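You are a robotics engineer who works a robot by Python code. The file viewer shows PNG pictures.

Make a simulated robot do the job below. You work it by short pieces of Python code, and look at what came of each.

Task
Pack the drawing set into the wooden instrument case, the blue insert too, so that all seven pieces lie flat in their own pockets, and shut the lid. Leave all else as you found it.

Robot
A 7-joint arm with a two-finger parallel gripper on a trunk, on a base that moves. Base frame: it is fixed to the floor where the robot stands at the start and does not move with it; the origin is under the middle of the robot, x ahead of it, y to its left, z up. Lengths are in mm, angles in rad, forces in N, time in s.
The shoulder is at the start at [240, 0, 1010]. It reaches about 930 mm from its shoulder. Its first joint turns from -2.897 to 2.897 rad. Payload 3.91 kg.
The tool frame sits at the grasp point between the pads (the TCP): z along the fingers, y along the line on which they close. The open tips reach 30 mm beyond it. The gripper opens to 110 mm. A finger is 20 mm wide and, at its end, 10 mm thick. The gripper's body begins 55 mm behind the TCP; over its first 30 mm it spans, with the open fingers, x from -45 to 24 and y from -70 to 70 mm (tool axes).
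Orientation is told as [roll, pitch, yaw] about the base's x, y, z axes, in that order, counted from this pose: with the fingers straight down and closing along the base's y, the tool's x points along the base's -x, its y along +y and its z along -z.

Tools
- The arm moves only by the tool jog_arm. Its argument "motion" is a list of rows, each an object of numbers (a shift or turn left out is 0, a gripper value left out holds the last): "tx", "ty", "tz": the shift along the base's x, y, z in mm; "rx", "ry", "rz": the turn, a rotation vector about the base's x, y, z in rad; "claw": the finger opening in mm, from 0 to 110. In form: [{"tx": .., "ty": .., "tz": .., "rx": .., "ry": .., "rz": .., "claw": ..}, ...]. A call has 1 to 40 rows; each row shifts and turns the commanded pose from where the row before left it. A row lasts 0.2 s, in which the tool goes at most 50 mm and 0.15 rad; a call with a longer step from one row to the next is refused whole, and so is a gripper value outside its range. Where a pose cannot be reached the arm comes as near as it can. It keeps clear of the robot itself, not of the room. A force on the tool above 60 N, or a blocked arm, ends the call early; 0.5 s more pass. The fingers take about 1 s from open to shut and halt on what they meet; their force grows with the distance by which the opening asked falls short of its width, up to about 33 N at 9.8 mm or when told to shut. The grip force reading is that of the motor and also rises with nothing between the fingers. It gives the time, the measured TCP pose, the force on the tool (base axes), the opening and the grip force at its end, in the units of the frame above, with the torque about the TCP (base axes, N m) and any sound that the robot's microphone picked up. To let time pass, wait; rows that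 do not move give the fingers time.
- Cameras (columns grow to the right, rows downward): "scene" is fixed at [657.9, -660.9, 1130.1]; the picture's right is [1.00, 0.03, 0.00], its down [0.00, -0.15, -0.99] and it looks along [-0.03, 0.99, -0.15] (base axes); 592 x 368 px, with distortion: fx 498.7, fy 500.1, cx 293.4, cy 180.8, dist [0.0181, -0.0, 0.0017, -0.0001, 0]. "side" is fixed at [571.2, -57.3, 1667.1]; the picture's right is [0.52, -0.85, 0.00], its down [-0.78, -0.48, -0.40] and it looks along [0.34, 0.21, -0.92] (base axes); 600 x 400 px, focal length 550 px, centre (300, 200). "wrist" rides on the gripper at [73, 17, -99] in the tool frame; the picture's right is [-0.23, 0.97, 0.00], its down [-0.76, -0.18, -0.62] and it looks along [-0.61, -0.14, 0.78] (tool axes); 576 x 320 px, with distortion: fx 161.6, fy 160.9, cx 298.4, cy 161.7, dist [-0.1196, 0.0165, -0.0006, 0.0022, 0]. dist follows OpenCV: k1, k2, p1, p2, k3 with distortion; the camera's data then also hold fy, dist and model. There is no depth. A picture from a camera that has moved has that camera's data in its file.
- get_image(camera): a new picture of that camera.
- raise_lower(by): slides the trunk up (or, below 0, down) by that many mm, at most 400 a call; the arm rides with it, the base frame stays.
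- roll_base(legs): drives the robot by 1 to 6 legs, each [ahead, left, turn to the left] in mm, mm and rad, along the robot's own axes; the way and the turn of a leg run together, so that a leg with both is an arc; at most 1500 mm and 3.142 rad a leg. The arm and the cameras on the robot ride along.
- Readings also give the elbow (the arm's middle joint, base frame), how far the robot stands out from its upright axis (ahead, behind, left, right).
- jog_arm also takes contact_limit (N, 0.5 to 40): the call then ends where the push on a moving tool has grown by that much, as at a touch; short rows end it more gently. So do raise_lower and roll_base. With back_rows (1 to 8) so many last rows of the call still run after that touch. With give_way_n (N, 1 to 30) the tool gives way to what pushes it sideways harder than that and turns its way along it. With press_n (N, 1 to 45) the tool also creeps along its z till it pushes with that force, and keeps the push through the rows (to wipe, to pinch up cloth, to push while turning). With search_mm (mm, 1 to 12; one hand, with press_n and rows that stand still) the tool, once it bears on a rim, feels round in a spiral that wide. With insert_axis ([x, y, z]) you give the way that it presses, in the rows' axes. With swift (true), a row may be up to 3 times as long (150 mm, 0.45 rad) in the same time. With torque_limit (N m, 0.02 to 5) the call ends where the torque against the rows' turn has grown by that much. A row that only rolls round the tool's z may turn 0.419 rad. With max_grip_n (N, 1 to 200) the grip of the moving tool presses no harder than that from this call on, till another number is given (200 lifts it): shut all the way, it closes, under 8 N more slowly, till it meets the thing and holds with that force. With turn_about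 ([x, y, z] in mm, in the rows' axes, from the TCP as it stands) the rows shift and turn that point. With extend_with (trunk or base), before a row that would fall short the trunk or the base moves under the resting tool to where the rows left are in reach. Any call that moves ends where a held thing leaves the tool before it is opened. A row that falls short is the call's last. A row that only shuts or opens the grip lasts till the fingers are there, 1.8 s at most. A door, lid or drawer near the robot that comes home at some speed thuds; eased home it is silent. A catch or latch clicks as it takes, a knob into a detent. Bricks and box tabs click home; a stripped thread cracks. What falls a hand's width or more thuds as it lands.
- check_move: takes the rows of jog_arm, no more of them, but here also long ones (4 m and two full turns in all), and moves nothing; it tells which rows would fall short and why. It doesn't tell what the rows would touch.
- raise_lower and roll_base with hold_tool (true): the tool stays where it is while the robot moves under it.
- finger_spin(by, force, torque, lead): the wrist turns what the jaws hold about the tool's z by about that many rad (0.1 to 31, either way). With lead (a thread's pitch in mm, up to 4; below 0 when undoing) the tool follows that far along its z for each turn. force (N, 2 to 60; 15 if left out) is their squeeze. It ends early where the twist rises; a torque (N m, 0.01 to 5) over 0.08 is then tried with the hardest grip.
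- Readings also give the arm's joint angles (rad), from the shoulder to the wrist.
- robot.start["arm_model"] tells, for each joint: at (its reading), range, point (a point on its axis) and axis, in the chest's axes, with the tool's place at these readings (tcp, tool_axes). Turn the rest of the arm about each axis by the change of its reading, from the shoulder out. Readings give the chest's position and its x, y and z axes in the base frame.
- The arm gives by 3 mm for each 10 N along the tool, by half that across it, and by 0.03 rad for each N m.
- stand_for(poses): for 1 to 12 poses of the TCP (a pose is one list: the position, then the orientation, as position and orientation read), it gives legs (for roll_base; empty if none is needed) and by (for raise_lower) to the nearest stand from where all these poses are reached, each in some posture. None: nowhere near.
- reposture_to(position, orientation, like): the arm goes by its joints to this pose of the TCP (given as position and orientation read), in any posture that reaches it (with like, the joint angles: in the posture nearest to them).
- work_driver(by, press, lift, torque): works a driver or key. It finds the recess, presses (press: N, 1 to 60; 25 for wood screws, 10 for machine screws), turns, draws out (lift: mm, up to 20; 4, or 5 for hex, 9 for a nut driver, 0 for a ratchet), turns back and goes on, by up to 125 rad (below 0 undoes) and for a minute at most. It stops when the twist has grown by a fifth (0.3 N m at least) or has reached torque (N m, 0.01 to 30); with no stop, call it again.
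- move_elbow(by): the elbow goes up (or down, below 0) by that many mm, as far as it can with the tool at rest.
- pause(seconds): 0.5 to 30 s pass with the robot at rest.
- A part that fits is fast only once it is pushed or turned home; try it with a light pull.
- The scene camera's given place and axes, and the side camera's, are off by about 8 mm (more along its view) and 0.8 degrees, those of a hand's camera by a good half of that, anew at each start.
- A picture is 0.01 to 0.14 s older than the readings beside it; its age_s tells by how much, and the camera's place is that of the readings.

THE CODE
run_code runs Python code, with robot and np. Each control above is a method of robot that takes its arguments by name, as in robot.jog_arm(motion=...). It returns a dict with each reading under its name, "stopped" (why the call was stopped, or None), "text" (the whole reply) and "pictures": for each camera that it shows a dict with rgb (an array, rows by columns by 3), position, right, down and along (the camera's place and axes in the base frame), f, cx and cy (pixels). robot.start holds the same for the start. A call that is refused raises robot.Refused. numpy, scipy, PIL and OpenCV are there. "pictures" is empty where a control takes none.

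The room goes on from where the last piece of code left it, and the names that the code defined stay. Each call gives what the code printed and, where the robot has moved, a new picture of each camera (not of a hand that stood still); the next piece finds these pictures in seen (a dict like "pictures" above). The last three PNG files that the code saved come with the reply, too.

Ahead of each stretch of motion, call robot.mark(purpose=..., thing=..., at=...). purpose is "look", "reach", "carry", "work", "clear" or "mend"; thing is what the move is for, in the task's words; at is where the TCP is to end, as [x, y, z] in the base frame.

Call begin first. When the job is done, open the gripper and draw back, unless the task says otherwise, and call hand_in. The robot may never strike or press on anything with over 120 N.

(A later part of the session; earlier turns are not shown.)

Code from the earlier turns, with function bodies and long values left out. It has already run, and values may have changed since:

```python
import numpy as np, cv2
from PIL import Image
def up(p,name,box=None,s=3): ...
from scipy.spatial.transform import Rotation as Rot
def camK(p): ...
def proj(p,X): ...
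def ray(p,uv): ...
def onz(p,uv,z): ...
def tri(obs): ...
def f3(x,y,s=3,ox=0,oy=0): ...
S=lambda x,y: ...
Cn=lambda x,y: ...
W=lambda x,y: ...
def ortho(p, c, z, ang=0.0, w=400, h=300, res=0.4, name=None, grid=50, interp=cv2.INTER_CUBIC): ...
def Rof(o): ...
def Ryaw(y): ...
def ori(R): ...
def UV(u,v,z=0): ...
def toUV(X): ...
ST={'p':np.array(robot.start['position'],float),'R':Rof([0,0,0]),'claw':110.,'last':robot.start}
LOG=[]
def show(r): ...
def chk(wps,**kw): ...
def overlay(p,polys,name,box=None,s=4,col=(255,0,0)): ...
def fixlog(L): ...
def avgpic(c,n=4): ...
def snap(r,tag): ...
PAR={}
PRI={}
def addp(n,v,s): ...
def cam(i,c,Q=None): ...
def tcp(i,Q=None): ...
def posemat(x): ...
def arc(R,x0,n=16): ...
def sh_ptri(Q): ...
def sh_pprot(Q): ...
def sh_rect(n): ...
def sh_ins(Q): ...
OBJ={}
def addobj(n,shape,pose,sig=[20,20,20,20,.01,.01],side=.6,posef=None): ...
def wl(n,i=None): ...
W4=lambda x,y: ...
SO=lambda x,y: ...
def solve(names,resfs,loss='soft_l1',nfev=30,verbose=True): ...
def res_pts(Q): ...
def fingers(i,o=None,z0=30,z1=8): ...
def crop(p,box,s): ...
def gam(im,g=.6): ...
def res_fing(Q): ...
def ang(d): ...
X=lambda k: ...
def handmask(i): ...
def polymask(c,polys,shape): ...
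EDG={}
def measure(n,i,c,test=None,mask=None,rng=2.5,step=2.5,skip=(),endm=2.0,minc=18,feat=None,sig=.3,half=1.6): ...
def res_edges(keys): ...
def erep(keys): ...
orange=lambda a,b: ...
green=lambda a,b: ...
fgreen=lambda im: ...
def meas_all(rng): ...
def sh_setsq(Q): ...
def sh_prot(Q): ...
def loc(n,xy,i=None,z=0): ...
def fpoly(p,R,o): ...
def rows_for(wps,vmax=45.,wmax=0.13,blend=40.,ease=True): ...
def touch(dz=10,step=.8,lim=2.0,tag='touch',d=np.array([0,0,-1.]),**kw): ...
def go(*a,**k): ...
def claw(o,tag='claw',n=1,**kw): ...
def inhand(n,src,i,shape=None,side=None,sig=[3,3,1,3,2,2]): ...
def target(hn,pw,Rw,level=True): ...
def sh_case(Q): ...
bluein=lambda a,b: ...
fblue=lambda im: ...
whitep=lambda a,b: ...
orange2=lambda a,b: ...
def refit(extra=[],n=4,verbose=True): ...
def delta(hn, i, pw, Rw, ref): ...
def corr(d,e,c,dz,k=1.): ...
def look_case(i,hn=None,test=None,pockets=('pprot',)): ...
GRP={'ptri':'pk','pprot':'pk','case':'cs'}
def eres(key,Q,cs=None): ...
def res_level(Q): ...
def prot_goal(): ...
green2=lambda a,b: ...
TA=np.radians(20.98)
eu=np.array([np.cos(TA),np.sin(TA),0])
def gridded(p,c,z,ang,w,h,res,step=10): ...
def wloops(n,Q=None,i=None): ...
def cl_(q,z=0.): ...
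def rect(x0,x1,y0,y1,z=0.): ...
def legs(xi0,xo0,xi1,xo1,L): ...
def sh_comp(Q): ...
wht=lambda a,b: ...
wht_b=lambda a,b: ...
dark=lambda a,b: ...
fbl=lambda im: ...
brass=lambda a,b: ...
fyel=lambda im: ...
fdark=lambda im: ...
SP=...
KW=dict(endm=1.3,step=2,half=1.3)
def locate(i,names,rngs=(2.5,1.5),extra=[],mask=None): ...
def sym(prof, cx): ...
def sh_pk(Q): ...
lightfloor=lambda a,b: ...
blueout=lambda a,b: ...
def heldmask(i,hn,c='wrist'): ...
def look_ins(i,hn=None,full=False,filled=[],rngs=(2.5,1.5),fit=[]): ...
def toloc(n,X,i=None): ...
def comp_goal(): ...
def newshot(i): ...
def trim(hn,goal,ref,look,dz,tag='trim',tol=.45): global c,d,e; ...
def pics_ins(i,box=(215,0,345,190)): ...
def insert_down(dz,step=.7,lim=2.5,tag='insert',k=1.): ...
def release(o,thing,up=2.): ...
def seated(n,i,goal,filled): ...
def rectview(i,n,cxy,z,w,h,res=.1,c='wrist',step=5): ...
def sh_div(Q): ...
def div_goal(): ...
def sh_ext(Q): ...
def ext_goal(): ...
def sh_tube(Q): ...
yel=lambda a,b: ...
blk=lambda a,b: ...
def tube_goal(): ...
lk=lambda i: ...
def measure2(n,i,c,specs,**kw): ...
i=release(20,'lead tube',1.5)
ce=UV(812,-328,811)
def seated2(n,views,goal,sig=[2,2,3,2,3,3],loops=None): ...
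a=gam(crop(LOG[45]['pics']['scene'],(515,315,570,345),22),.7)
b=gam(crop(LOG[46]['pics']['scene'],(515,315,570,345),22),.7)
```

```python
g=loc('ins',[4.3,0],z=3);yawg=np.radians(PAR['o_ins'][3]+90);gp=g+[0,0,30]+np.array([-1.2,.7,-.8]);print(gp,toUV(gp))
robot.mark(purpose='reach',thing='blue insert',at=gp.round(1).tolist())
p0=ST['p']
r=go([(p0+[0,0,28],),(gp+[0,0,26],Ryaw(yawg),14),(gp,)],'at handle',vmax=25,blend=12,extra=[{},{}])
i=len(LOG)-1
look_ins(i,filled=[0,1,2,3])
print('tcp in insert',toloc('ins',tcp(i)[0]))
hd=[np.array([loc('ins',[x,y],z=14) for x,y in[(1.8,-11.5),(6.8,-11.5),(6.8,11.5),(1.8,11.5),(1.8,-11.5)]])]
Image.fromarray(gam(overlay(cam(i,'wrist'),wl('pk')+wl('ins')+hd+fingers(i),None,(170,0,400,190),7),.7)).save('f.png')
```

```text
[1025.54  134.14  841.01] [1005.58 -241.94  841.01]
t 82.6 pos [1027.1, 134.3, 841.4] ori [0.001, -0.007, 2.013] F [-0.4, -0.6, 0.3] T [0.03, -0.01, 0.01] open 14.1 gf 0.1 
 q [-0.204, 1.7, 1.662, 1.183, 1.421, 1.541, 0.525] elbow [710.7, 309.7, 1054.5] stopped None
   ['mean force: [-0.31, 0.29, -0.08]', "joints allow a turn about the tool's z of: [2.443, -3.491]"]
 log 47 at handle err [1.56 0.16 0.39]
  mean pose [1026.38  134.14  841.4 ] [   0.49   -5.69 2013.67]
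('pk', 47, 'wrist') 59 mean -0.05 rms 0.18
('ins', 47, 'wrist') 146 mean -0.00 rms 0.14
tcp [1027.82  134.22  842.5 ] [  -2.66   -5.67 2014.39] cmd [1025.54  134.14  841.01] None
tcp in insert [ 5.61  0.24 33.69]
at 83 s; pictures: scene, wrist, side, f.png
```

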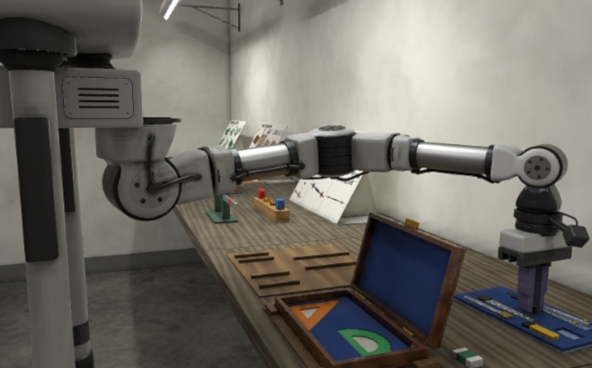

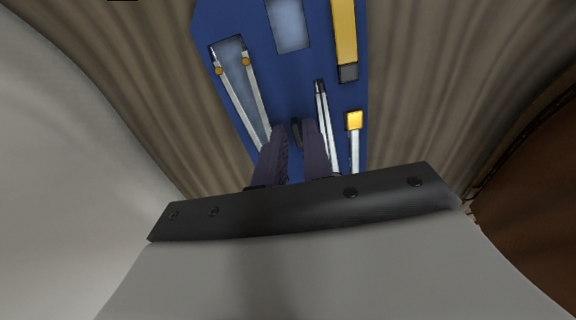

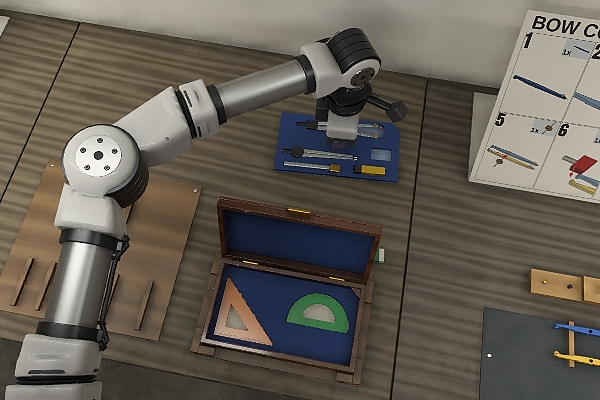

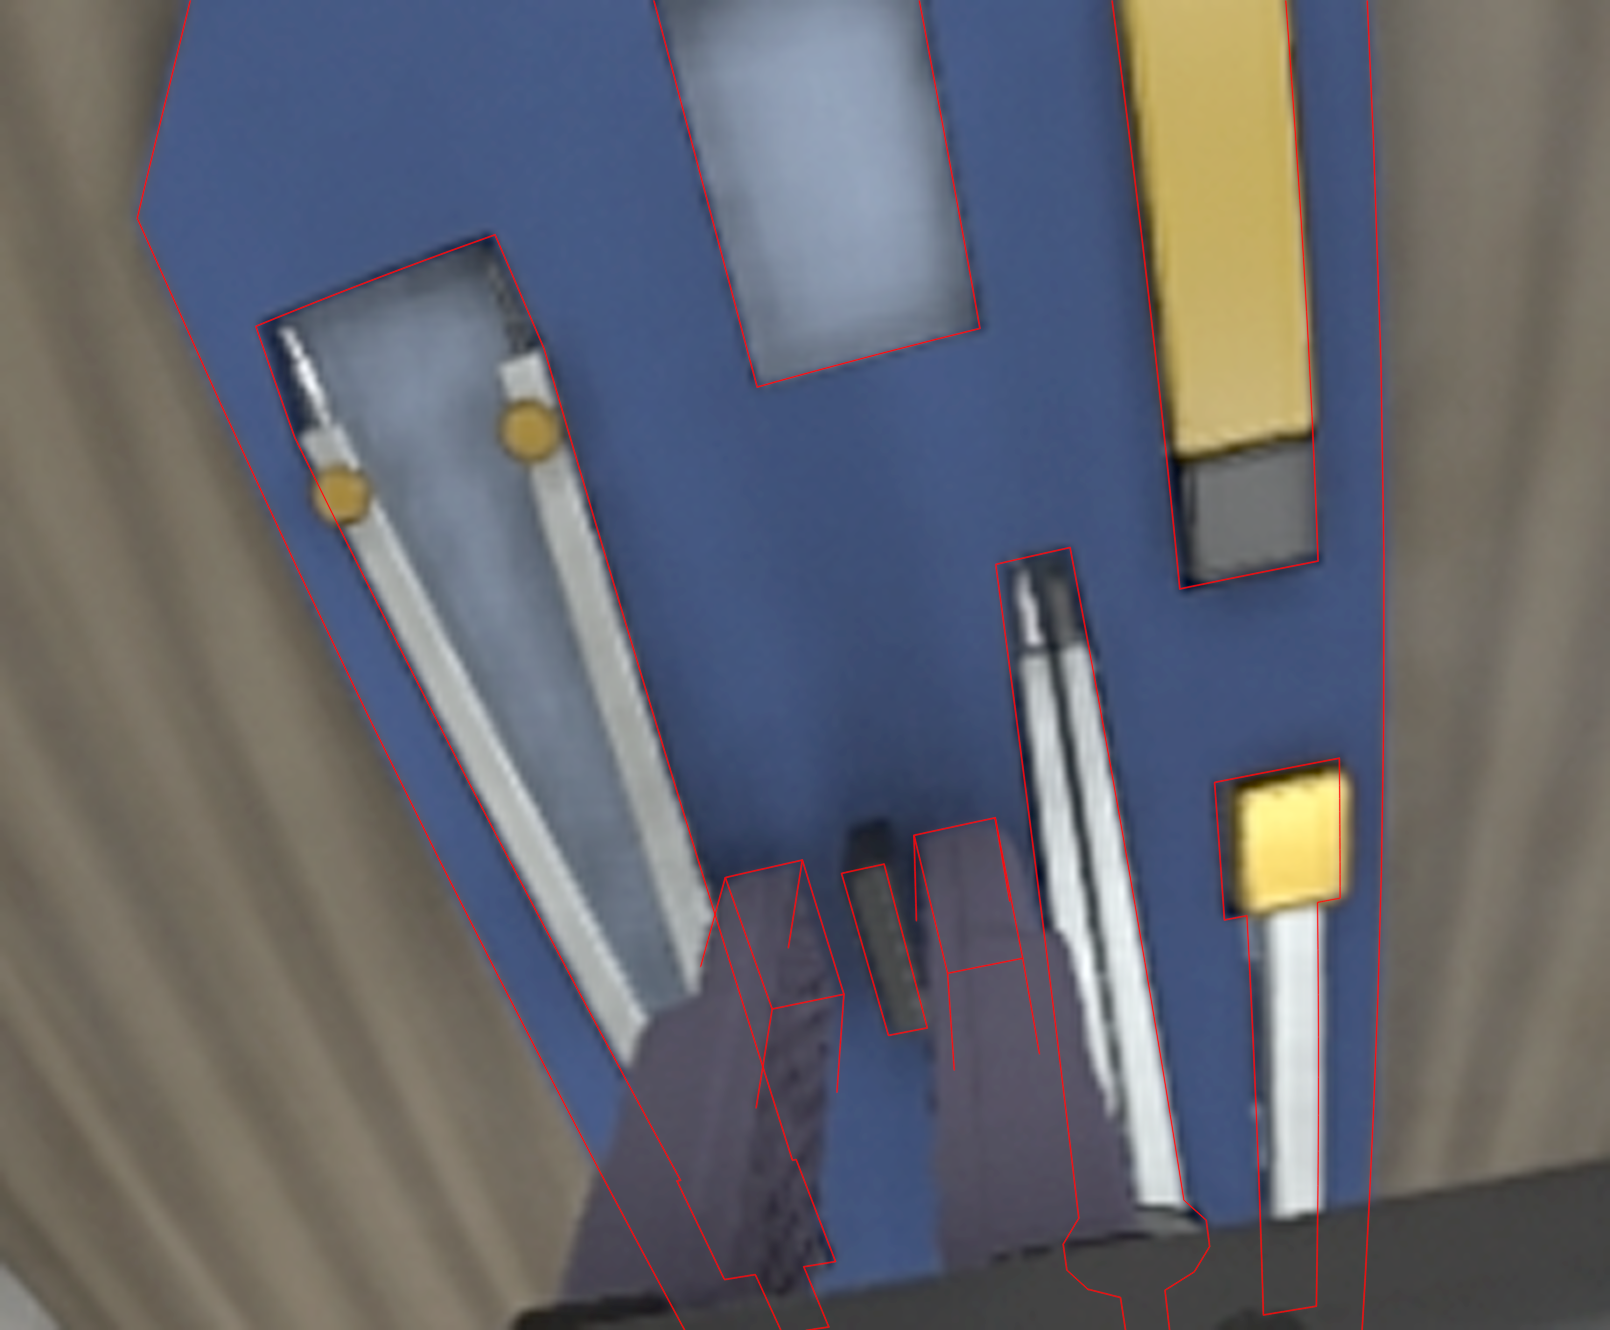

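```python
dv=-1.0*eu+[0,0,-1.]
r=robot.jog_arm(motion=[dict(tx=float(dv[0]),ty=float(dv[1]),tz=float(dv[2])),{'claw':0.},{}],max_grip_n=200);show(r);ST['claw']=0.;ST['p']=ST['p']+dv;i=snap(r,'grip insert');newshot(i)
look_ins(i,filled=[0,1,2,3]);print('tcp in insert',toloc('ins',tcp(i)[0]))
inhand('ins','ins',i,sig=[1,1,1,1,2,2]);addobj('pk_h',sh_pk,None,side=1,posef=OBJ['ins_h']['posef']);GRP['pk_h']='pk';print(PAR['h_ins'])
pc,Rc=posemat(PAR['o_case'])
def ins_goal(): return loc('case',[0,0],z=0)*[1,1,0]+[0,0,813.3+7.5],posemat(PAR['o_case'])[1]
pT,RT=target('ins',*ins_goal());print(pT,toUV(pT),ori(RT))
robot.mark(purpose='carry',thing='blue insert',at=pT.round(1).tolist())
r=go([(ST['p']+[0,0,40],)],'insert lifted',vmax=12,extra=[{},{}])
i=len(LOG)-1
def look_held_ins(i,views=('wrist',),free=True):
    for rng in(2.5,1.3):
        for c_ in views:
            measure2('pk_h',i,c_,[([4],)+SP['pk'][0][1:]],rng=rng,minc=14,**KW);measure2('ins_h',i,c_,SP['ins'],rng=rng,**KW)
        ks=[k for k in EDG if k[0] in('pk_h','ins_h') and k[1]==i];SD=solve(['h_ins'],[res_edges(ks)],verbose=False)
    erep(ks);print('h_ins',PAR['h_ins'],SD['h_ins'])
look_held_ins(i)
Image.fromarray(gam(overlay(cam(i,'wrist'),wl('pk_h',i)+wl('ins_h',i),None,(170,0,400,190),6),.7)).save('f.png')
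Image.fromarray(gam(overlay(cam(i,'scene'),wl('ins_h',i),None,(442,245,592,345),10),.7)).save('g.png')
```

```text
t 83.7 pos [1025.8, 132.2, 840.5] ori [-0.001, -0.006, 2.011] F [-0.3, 0.5, -0.6] T [0.05, -0.03, 0.02] open 5.0 gf 33.0 
 q [-0.206, 1.7, 1.662, 1.19, 1.421, 1.539, 0.52] elbow [710.7, 309.7, 1054.5] stopped None
   ['mean force: [0.07, -0.37, 0.01]', "joints allow a turn about the tool's z of: [2.443, -3.491]"]
('pk', 48, 'wrist') 56 mean -0.01 rms 0.18
('ins', 48, 'wrist') 150 mean -0.00 rms 0.13
tcp [1026.35  133.39  841.73] [  -2.52   -6.55 2013.39] cmd [1024.6   133.78  840.01] None
tcp in insert [ 3.92  0.12 32.91]
[ -0.33   4.01 -32.9  -90.01  -0.38   0.14]
[717.62  52.24 853.7 ] [ 688.75 -208.16  853.7 ] [0.   0.   1.94]
t 85.2 pos [1026.3, 132.4, 880.9] ori [-0.001, -0.006, 2.012] F [-0.9, -0.6, -1.4] T [-0.05, 0.0, -0.02] open 5.0 gf 33.1 
 q [-0.199, 1.751, 1.628, 1.169, 1.386, 1.592, 0.531] elbow [710.5, 306.2, 1069.8] stopped None
   ['mean force: [-0.34, -0.2, -1.59]', "joints allow a turn about the tool's z of: [2.443, -3.665]"]
 log 49 insert lifted err [ 1.7  -1.38  0.89]
  mean pose [1026.13  133.    881.12] [  -0.82   -4.67 2013.16]
('pk_h', 49, 'wrist') 51 mean -0.06 rms 0.17
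('ins_h', 49, 'wrist') 151 mean -0.01 rms 0.12
h_ins [ -0.33   3.8  -32.86 -90.09  -0.49   0.53] [0.06 0.07 0.09 0.04 0.08 0.14]
at 85 s; pictures: scene, wrist, side, f.png, g.png
```

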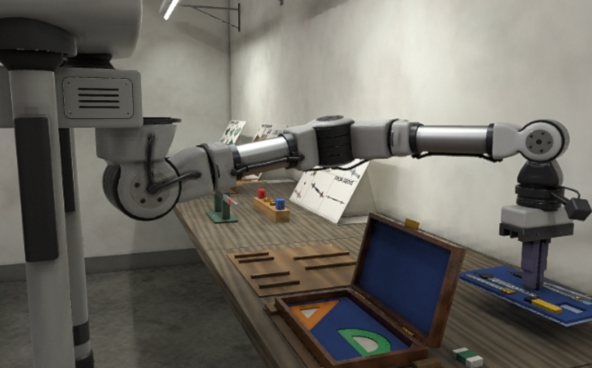

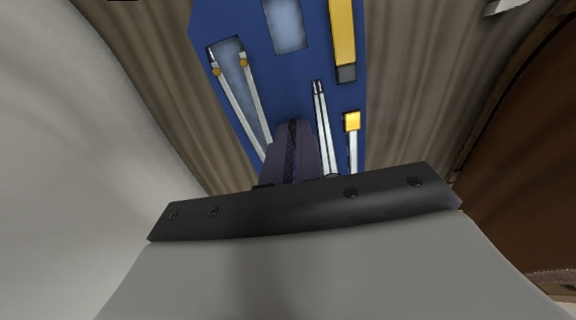

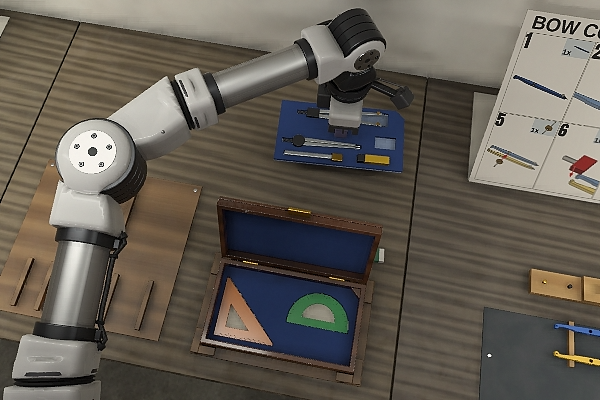

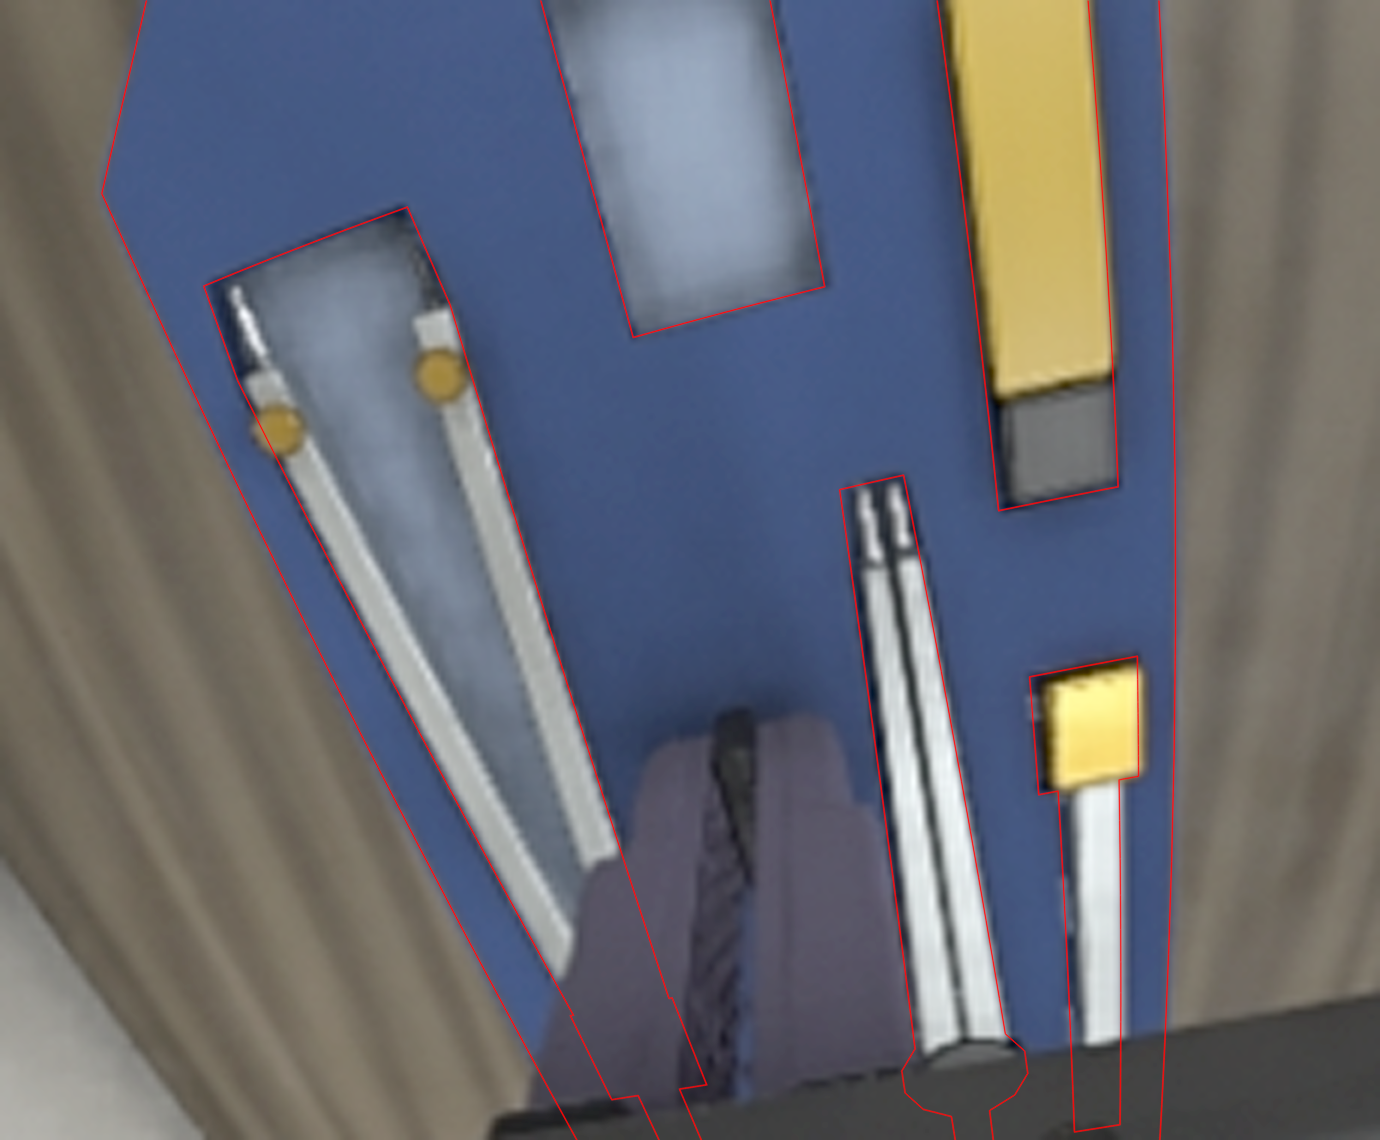

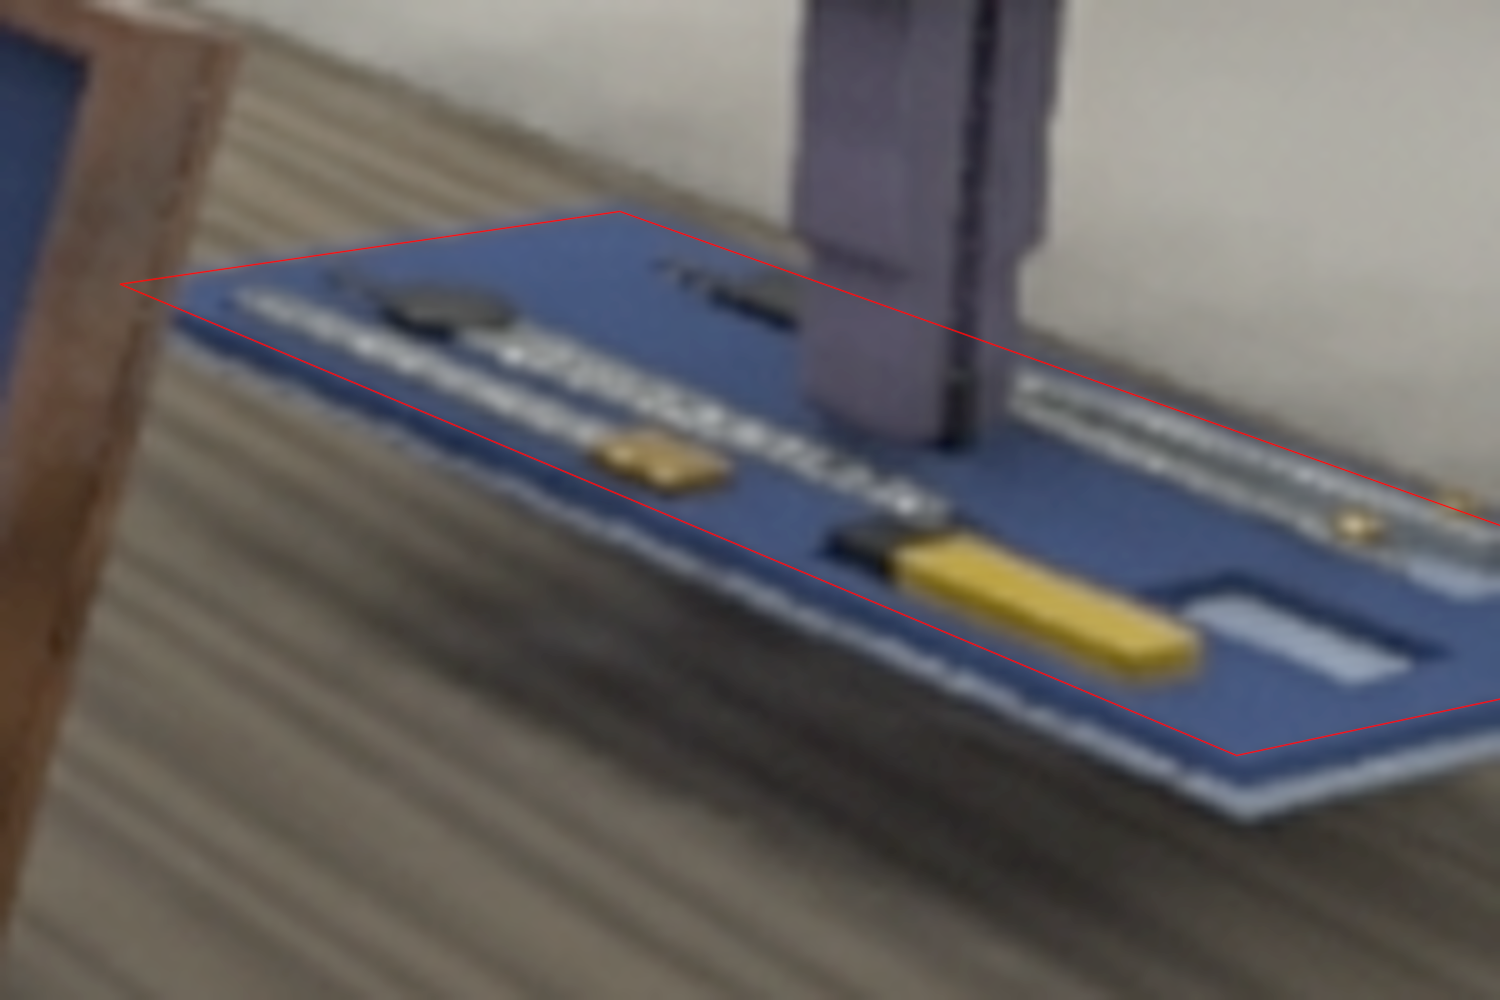

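```python
from PIL import Image
for c_ in ['scene','side','wrist']:
    im=Image.fromarray(cam(49,c_)['rgb']); im=im.resize((im.width*2,im.height*2),Image.LANCZOS); im.save('cur_%s.png'%c_)
print(SP.keys(), OBJ.keys()); print({k:v for k,v in PAR.items() if not k.startswith('dp')})
```

```text
dict_keys(['comp', 'div', 'ext', 'comp_h', 'pk', 'ins', 'tube']) dict_keys(['setsq', 'prot', 'ptri', 'pprot', 'setsq_h', 'case', 'setsq2', 'prot_h', 'comp', 'div', 'ext', 'comp_h', 'ins', 'pk', 'comp_s', 'div_h', 'div_s', 'ext_h', 'tube', 'tube_h', 'tube_s', 'ext_s', 'ins_h', 'pk_h'])
{'wrist': array([-8.41,  0.88, -1.12, -2.89, -4.85,  0.11]), 'side': array([ -3.28,  -1.37,   5.91,  -5.26, -10.  ,   0.96]), 'scene': array([-0.4 ,  5.56, -0.12, 11.78, -5.32, -7.31]), 's_setsq': array([94.5 , 14.64, -0.17, 37.63]), 's_prot': array([47.88, -5.61, 26.24,  6.04,  0.03,  6.26,  0.  ]), 's_ptri': array([97.48,  3.22]), 's_pprot': array([48.74, -6.54,  3.22]), 's_ins': array([118.14, 218.09,  15.59,   6.  ]), 'x_triRA': array([497.1 , 435.36, 814.58]), 'x_triR': array([530.94, 348.97, 814.5 ]), 'x_triF': array([583.75, 466.85, 815.71]), 'x_inRA': array([516.59, 425.57, 815.3 ]), 'x_inR': array([529.11, 391.02, 816.28]), 'x_protL': array([549.69, 336.07, 815.16]), 'x_protR': array([584.23, 245.94, 815.15]), 'x_screw': array([537.26, 331.25, 804.55]), 'x_bNR': array([578.41, 197.43, 803.42]), 'x_bNL': array([478.55, 459.14, 802.36]), 'x_pRA': array([630.76, 128.19, 810.99]), 'x_pF': array([718.99, 161.27, 811.05]), 'x_pR': array([665.45,  41.42, 809.76]), 'x_ppL': array([706.67,  43.06, 811.19]), 'x_ppR': array([741.21, -47.18, 809.31]), 'x_hL': array([752.39, 139.93, 828.41]), 'x_hR': array([803.03,   9.3 , 827.76]), 'x_sFR': array([816.41, 298.97, 804.3 ]), 'x_sFL': array([723.74, 542.28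, 804.98]), 'x_iNL': array([923.79, 204.38, 807.07]), 'x_iFL': array([1028.54,  254.58,  809.06]), 'x_iNR': array([1016.4 ,    6.79,  807.07]), 'x_lidL': array([771.81, 197.27, 956.52]), 'fing': array([ 1.25,  9.21, 29.84]), 'o_setsq': array([497.25, 434.32, 815.45,  20.82,   0.13,   0.  ]), 'o_prot': array([572.31, 293.29, 815.27,  21.31,  -0.08,  -0.17]), 'o_ptri': array([630.05, 128.44, 813.08,  20.92,  -0.  ,  -0.  ]), 'o_pprot': array([728.81,   0.42, 813.06,  20.91,  -0.  ,  -0.  ]), 'h_setsq': array([  0.3 ,  57.02, -26.53, -44.98,   1.16,  -0.27]), 's_case': array([119.84, 219.94,  15.17,  12.87]), 'o_case': array([714.  ,  50.5 , 826.08,  20.93,   0.  ,   0.  ]), 'o_setsq2': array([631.26, 128.34, 811.64,  20.95,   0.45,   0.33]), 'bias_pk': array([-0.12, -0.1 , -0.21]), 'bias_cs': array([-0.12,  0.  , -0.21]), 'bias_pc': array([0.24, 0.08, 0.21]), 'h_prot': array([ -0.2 ,   0.11, -27.53, -90.18,   0.5 ,  -0.44]), 's_comp': array([  1.71,   7.98,   9.4 ,  13.52, 109.1 ,   9.14,  21.7 ,   1.28]), 'o_comp': array([652.28, 422.87, 819.12,  20.9 ,   0.07,  -0.15]), 's_div': array([ 7.25,  3.68, 87.76, 11.  , 10.5 ,  1.3 ]), 'o_div': array([701.26, 434.93, 818.82,  20.84,  -0.09,  -0.32]), 's_ext': array([ 3.48, 82.03,  6.39, 15.82,  0.87,  0.68]), 'o_ext': array([686.4 , 276.68, 812.01, -69.31,   0.01,   0.26]), 'h_comp': array([ 22.66,  -0.13, -26.18, -90.51,  -0.13,  -0.31]), 't_pk': array([4.67]), 'k_comp': array([ 38.08,  78.52,  62.88, -80.46,   4.26,   9.77,  14.63]), 'k_div': array([-20.88, 100.  ,  71.07,  12.26,   3.84,   8.46,   4.1 , -37.44]), 'k_ext': array([-46.01,  93.43,  12.71,  -6.8 ,   4.67,   7.66]), 'k_tube': array([-44.  , -57.96,   7.71,  27.41]), 'k_er': array([ -7.95, -78.04,  11.51,  17.66]), 'o_ins': array([1022.85,  131.6 ,  808.81,   25.35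,   -0.  ,   -0.  ]), 'o_comp_s': array([1039.42,  183.57,  810.56,   25.49,    0.14,   -0.18]), 'h_div': array([ 24.5 ,  -0.21, -26.42, -90.51,  -0.3 ,  -0.53]), 'o_div_s': array([977.35, 177.35, 809.96,  25.63,  -0.24,   0.63]), 'h_ext': array([-24.32,   0.12, -25.78, -90.09,   0.07,   0.05]), 's_tube': array([ 6.75, 26.77, 13.13,  6.7 ,  0.12]), 'o_tube': array([987.64, 396.  , 809.94,  61.06,  -0.01,  -0.  ]), 'h_tube': array([  0.6 ,   0.16, -24.59, -90.05,  -0.28,  -0.12]), 'o_tube_s': array([1008.63,   60.34,  813.22,   25.23,   -0.34,   -0.  ]), 'o_ext_s': array([976.41, 120.13, 810.86,  25.94,   0.97,  -0.01]), 'h_ins': array([ -0.33,   3.8 , -32.86, -90.09,  -0.49,   0.53])}
at 85 s; pictures: cur_scene.png, cur_side.png, cur_wrist.png
```

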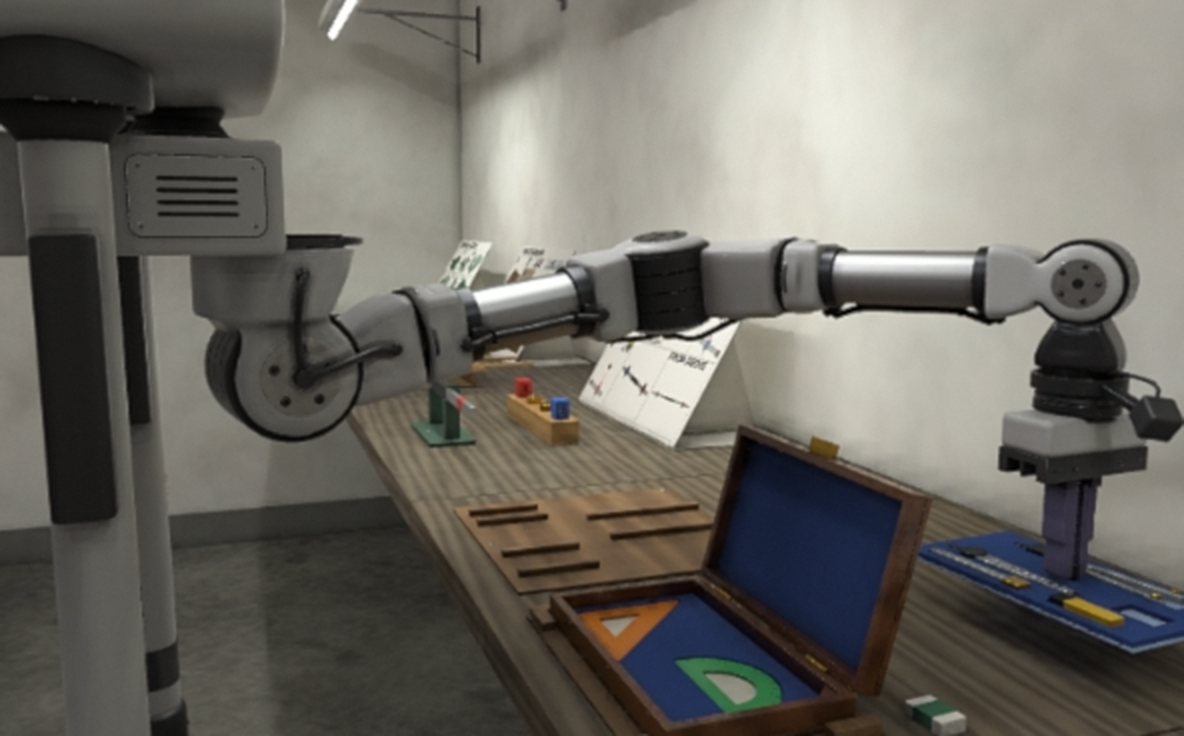

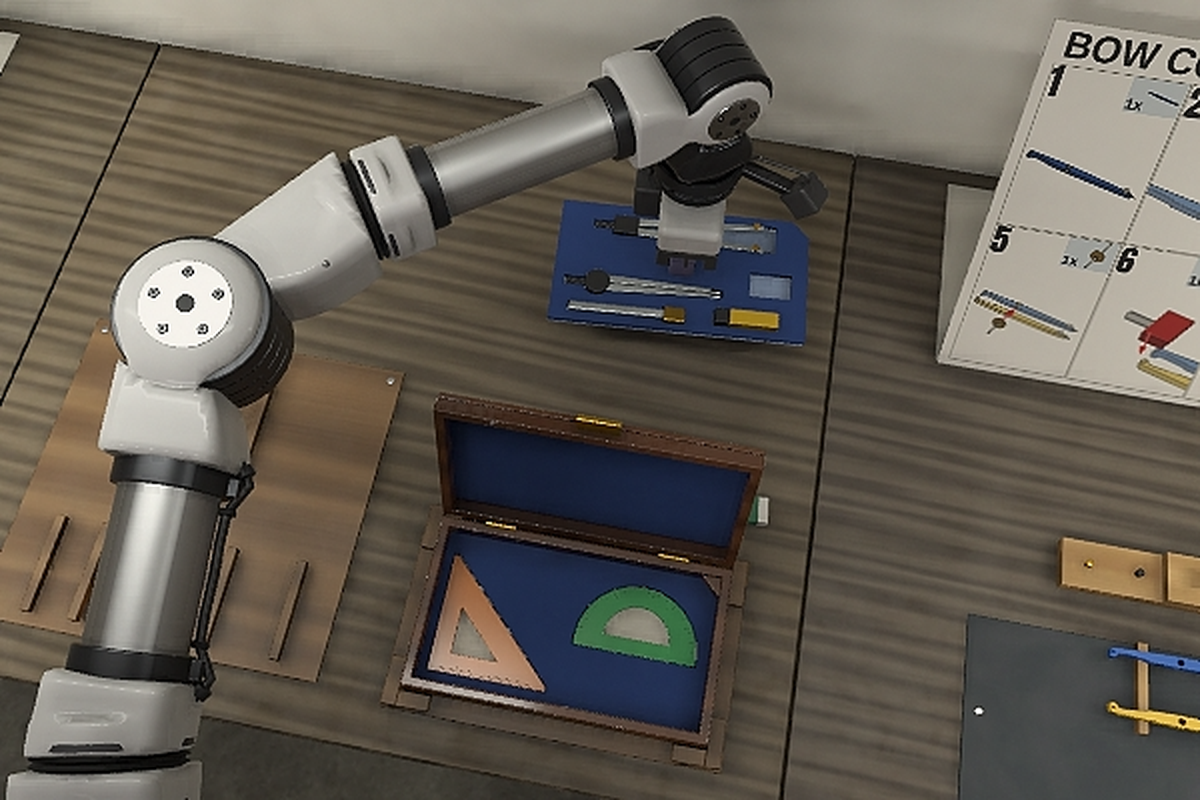

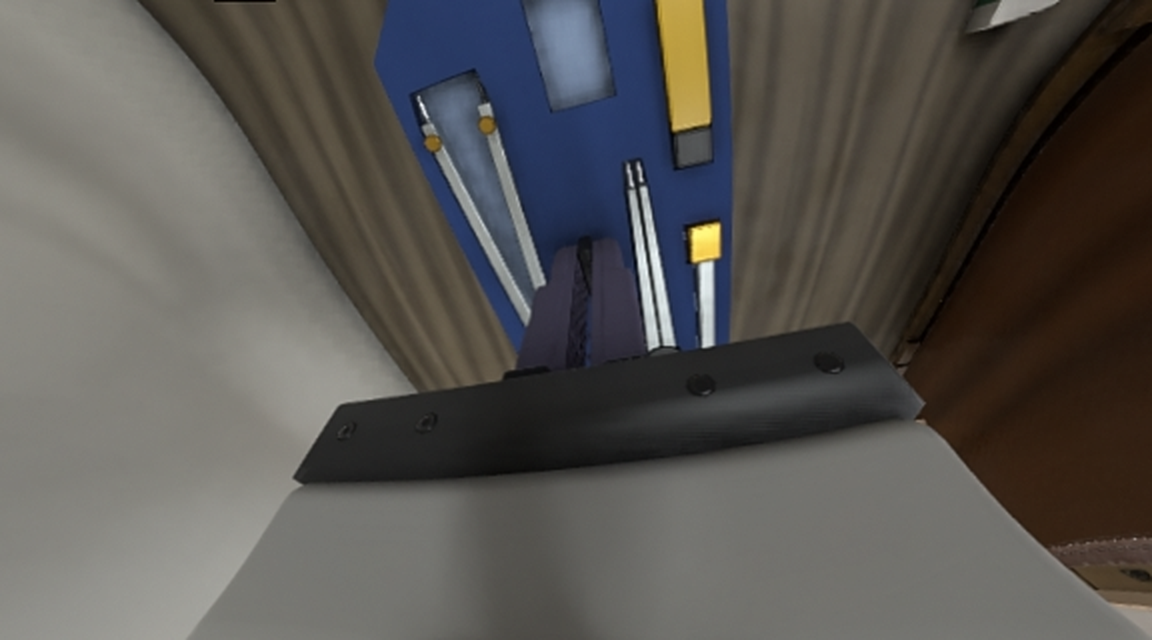

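```python
pT,RT=target('ins',*ins_goal());print(pT,toUV(pT),ori(RT),toUV(ST['p']))
uT,vT=toUV(pT)[:2]
Rm=Ryaw((2.013+ori(RT)[2])/2)
wps=[(UV(925,-232,1032),Rm,None),(UV(uT,vT,1032),RT,None),(UV(uT,vT,878),RT,None)]
chk(wps,vmax=35,blend=45)
rows,*_=rows_for(wps,vmax=35,blend=45)
p=ST['p'].copy()
for r_ in rows:
    p=p+[r_.get('tx',0),r_.get('ty',0),r_.get('tz',0)];print(toUV(p).round(1),round(r_.get('rz',0),4))
```

```text
[717.43  52.17 853.66] [ 688.54 -208.15  853.66] [0.   0.   1.94] [1004.58 -241.94  880.01]
17 every row is in reach
[ 996.  -240.9  896.5] -0.0041
[ 980.3 -238.9  926.4] -0.0074
[ 964.6 -236.9  956.3] -0.0074
[ 948.9 -235.   986.3] -0.0074
[ 929.8 -232.7 1013.8] -0.0076
[ 900.5 -229.6 1029.7] -0.0073
[ 867.  -226.2 1032. ] -0.0057
[ 833.3 -222.8 1032. ] -0.0054
[ 799.7 -219.4 1032. ] -0.0054
[ 766. -216. 1032.] -0.0054
[ 732.3 -212.6 1032. ] -0.0054
[ 701.  -209.4 1021.9] -0.005
[ 688.7 -208.2  991.4] -0.002
[ 688.5 -208.2  957.5] -0.0
[ 688.5 -208.2  923.7] 0.0
[ 688.5 -208.2  889.8] 0.0
[ 688.5 -208.2  878. ] 0.0
at 85 s; pictures: scene, wrist, side
```

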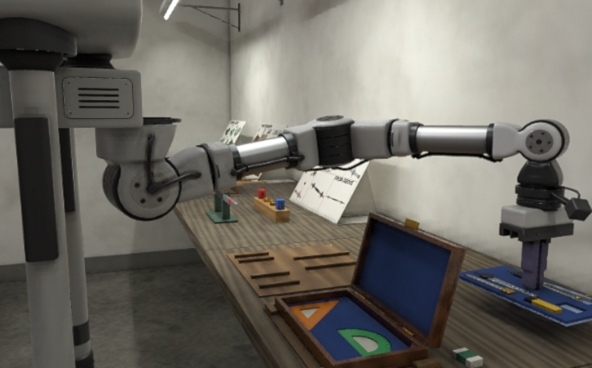

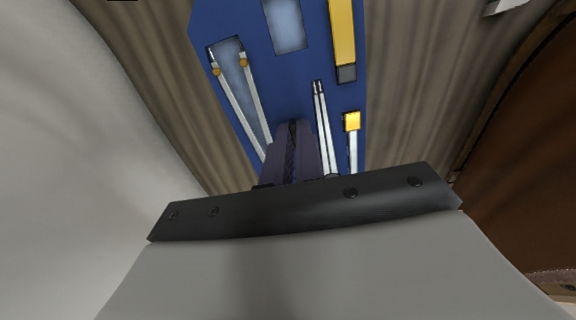

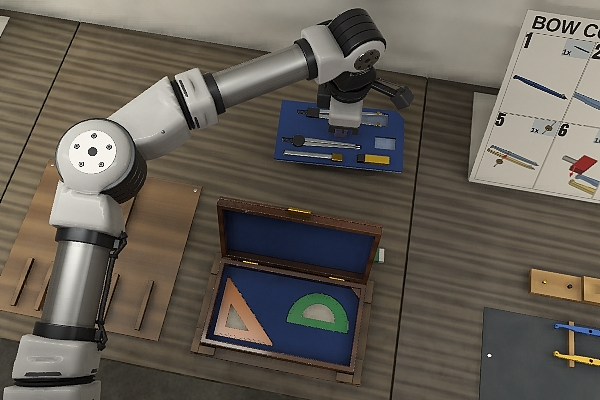

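```python
robot.mark(purpose='carry',thing='blue insert',at=pT.round(1).tolist())
off=np.array([1.0,0,0])
wps=[(UV(925,-232,1032),Rm,None),(UV(uT,vT,1032)+off,RT,None),(UV(uT,vT,888)+off,RT,None)]
r=go(wps,'insert over case',vmax=35,blend=45,extra=[{'tz':-8.},{'tz':-5.},{'tz':-2.},{},{}])
if not r['stopped']: ST['p']=ST['p']+[0,0,-15]
print(ST['p'])
```

```text
t 89.7 pos [718.9, 50.3, 873.6] ori [-0.001, -0.002, 1.944] F [0.4, -0.7, -2.1] T [-0.01, -0.02, 0.01] open 5.0 gf 32.7 
 q [-0.555, 1.824, 1.45, 2.337, 1.307, 1.484, -0.216] elbow [630.3, 400.5, 1101.6] stopped None
   ['mean force: [-0.03, 0.38, -1.73]', "joints allow a turn about the tool's z of: [3.142, -2.793]"]
 log 50 insert over case err [  0.47  -1.87 -14.4 ]
  mean pose [718.37  50.71 873.65] [  -0.93   -1.13 1942.98]
[718.43  52.17 873.  ]
at 90 s; pictures: scene, wrist, side
```

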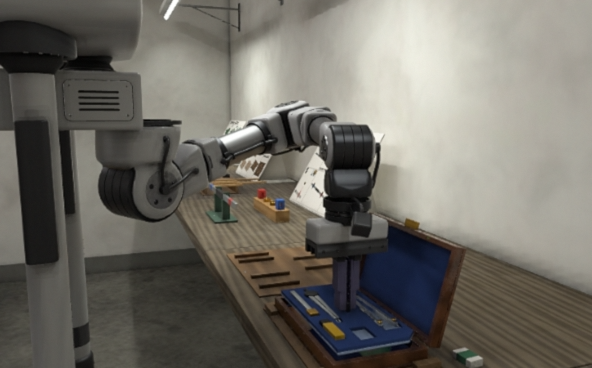

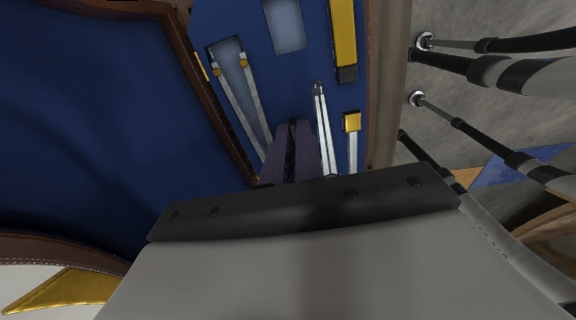

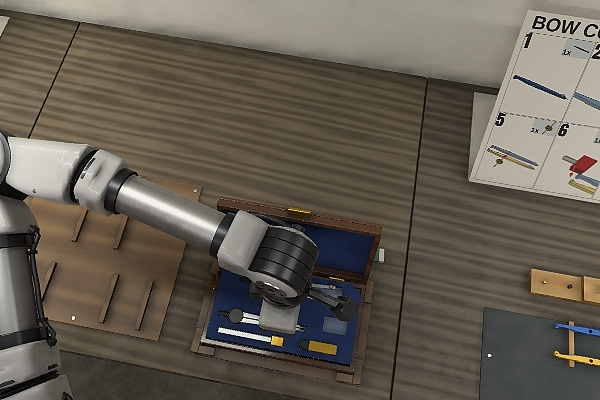

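```python
look_held_ins(50)
d,e,c=delta('ins',50,*ins_goal(),[0,0])
print(tcp(50)[0],PAR['dp50'],PRI['dp50'])
def polys(i): return [l for l in wl('ins_h',i)]+[l for l in wl('case',i)]
overlay(cam(50,'wrist'),polys(50),'ov_w.png',box=(150,0,430,200),s=4)
overlay(cam(50,'side'),polys(50),'ov_side.png',box=(185,250,385,390),s=6)
overlay(cam(50,'scene'),polys(50),'ov_scene.png',box=(255,260,455,368),s=6)
```

```text
('pk_h', 50, 'wrist') 56 mean 0.09 rms 0.11
('ins_h', 50, 'wrist') 150 mean 0.02 rms 0.21
h_ins [ -0.33   3.86 -32.68 -90.14  -0.35   0.21] [0.06 0.07 0.09 0.04 0.08 0.14]
delta at ref [ -0.91   1.46 -20.17] turn mrad [ 5.72 -0.81 -4.46]
[718.37  50.71 873.65] [0. 0. 0. 0. 0. 0.] (array([0., 0., 0., 0., 0., 0.]), array([0.8, 0.8, 0.8, 1.8, 1.8, 1.8]))
at 90 s; pictures: ov_w.png, ov_side.png, ov_scene.png
```

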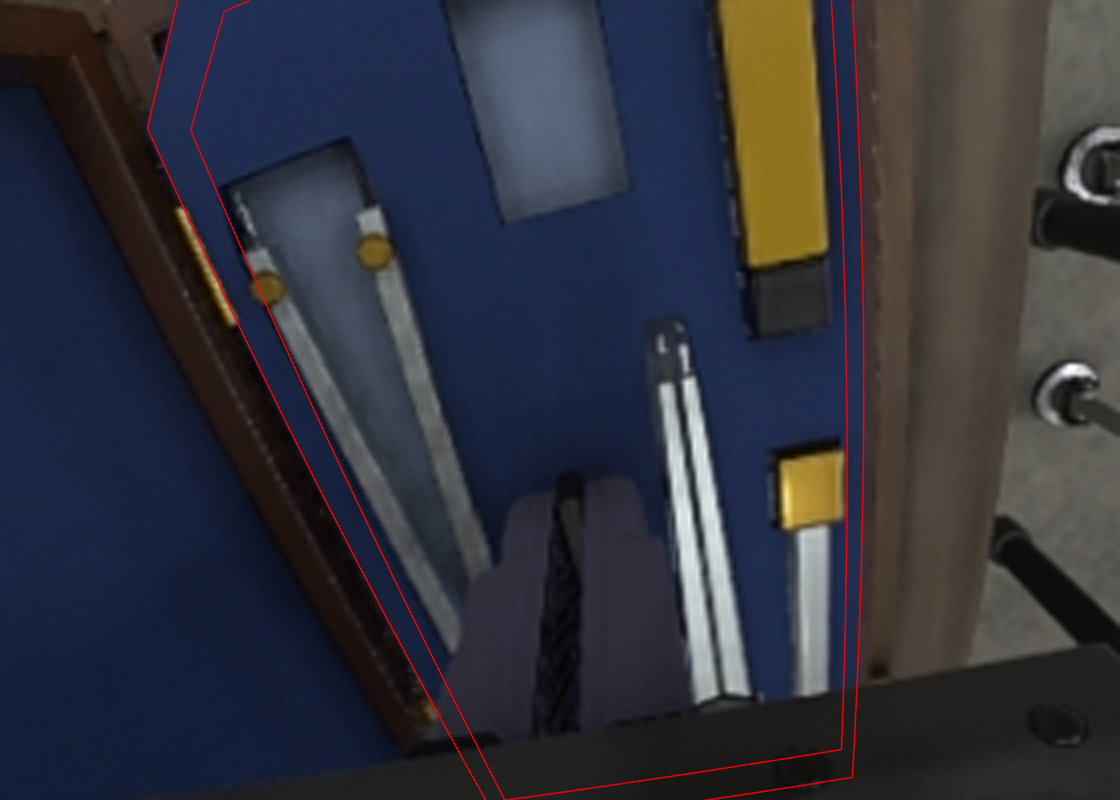

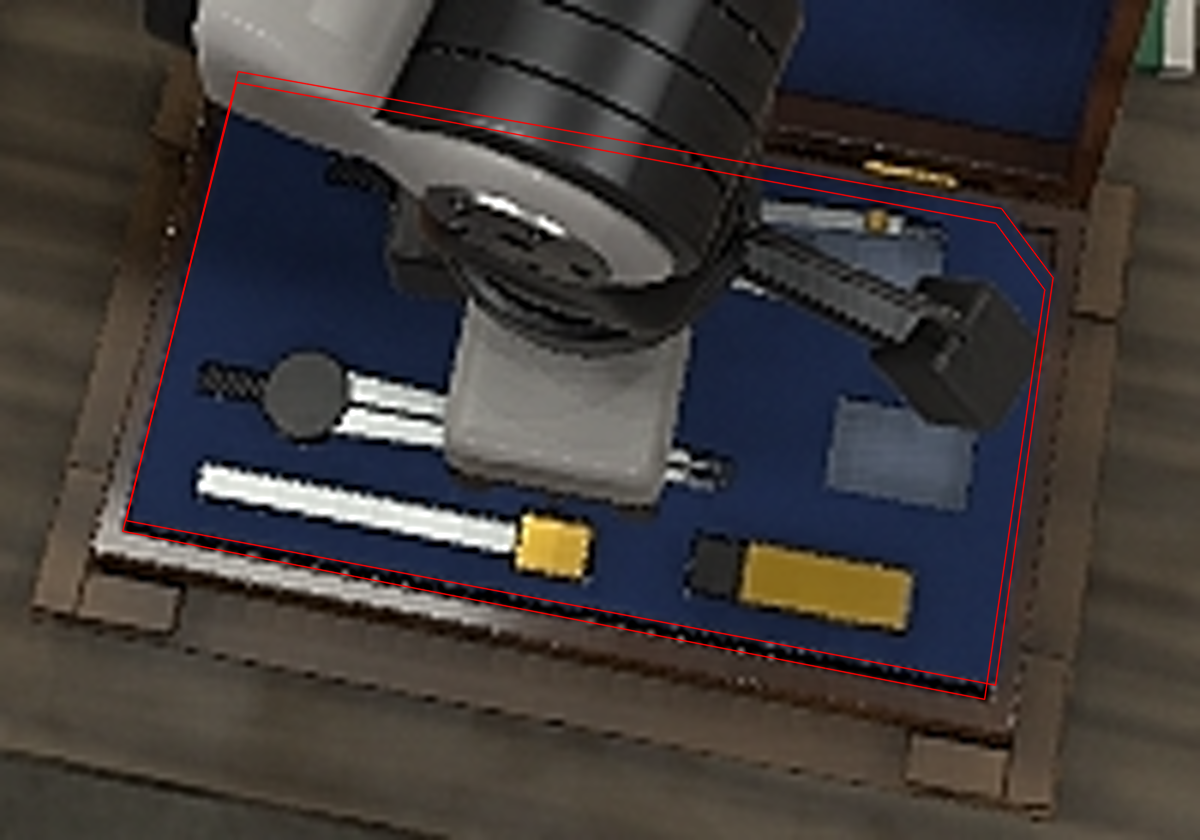

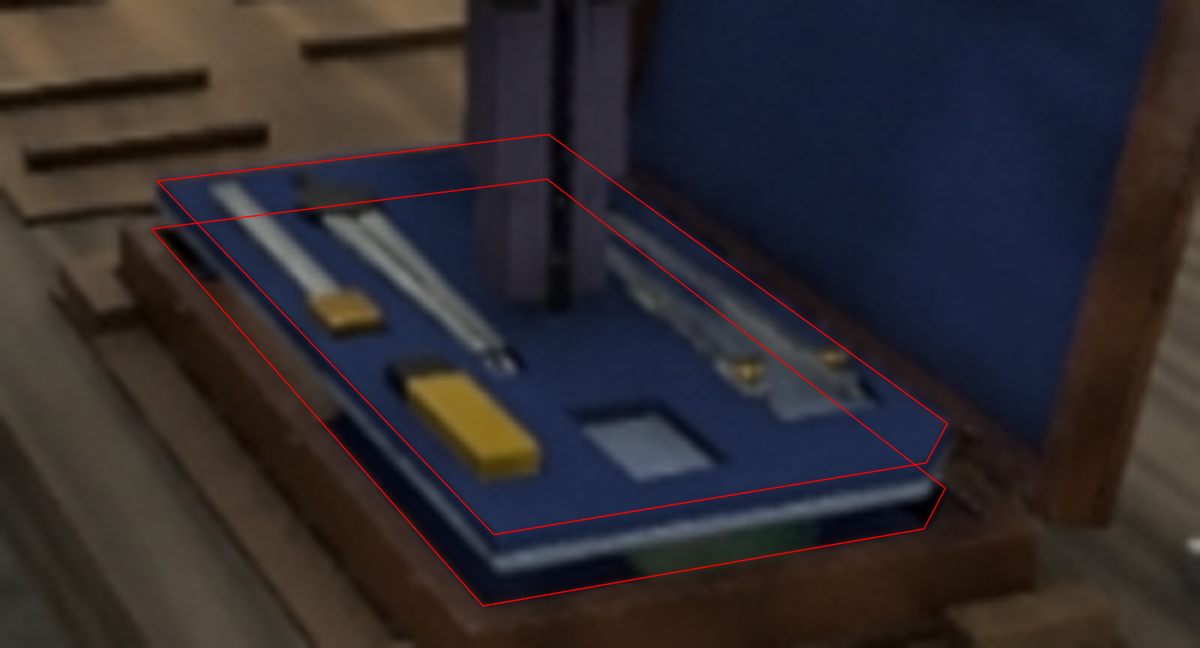

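```python
import copy
def pseudo(i,**pics):
    L=dict(LOG[i]);L['pics']=dict(L['pics']);L['pics'].update(pics);return L
LOG[50]['pics']['side']=avgpic('side',6);LOG[50]['pics']['scene']=avgpic('scene',8)
# 'before' pictures: median over logs 20..49 (case empty of insert)
for c_ in('side','scene'):
    st=np.array([LOG[k]['pics'][c_]['rgb'] for k in range(22,50)]).astype(float)
    p_=dict(LOG[49]['pics'][c_]);med=np.median(st,0);w=(np.abs(st-med).max(-1,keepdims=True)<14)+1e-6
    p_['rgb']=np.round((st*w).sum(0)/w.sum(0)).astype(np.uint8);globals()['BEF_'+c_]=p_
keep49=dict(LOG[49]['pics']);LOG[49]['pics']=dict(keep49,side=BEF_side,scene=BEF_scene)
addobj('case2',OBJ['case']['shape'],PAR['o_case'].copy(),sig=[3,3,.01,1,.01,.01],side=1)
pw,Rw=OBJ['ins_h']['posef'](PAR,50);e_=np.degrees(Rot.from_matrix(Rw).as_euler('ZXY'))
addobj('ins2',OBJ['ins']['shape'],np.r_[pw,e_],sig=[3,3,.01,1,.01,.01],side=0)
print('case',toUV(PAR['o_case'][:3]),PAR['o_case'][3],'ins',toUV(pw),e_)
blue_in=lambda a,b:a[2]>a[0]+12 and b[0]>b[2]-4
for rng in(2,1.2):
    measure('case2',49,'side',bluein,rng=rng,feat=fblue,minc=12,sig=.4,half=1.3);solve(['o_case2'],[res_edges([('case2',49,'side')])],verbose=False)
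    measure('ins2',50,'side',blue_in,rng=rng,feat=fblue,minc=12,sig=.4,half=1.3);solve(['o_ins2'],[res_edges([('ins2',50,'side')])],verbose=False)
for n,k in(('case2',49),('ins2',50)):
    E=EDG[n,k,'side'];rr=eres((n,k,'side'),PAR,{})
    print(n,toUV(PAR['o_'+n][:3]),PAR['o_'+n][3],[(int(q),int((E[:,1]==q).sum()),round(rr[E[:,1]==q].mean(),2)) for q in np.unique(E[:,1])])
overlay(cam(49,'side'),wl('case2',49),'ov_side.png',box=(185,250,385,390),s=6)
overlay(cam(49,'scene'),wl('case2',49),'ov_scene.png',box=(255,260,455,368),s=6)
```

```text
case [ 684.74 -208.49  826.08] 20.931473190579293 ins [ 685.07 -210.17  840.97] [21.19 -0.29  0.16]
case2 [ 684.7  -209.76  826.08] 21.044266436482797 [(0, 56, np.float64(0.38)), (1, 29, np.float64(0.6)), (2, 50, np.float64(0.41)), (3, 4, np.float64(1.4)), (4, 25, np.float64(0.55))]
ins2 [ 683.42 -210.02  840.97] 21.909331712842437 [(0, 23, np.float64(-0.08)), (1, 5, np.float64(-0.91)), (2, 13, np.float64(-1.16)), (3, 28, np.float64(-0.23)), (4, 43, np.float64(-0.28))]
at 90 s; pictures: ov_side.png, ov_scene.png
```

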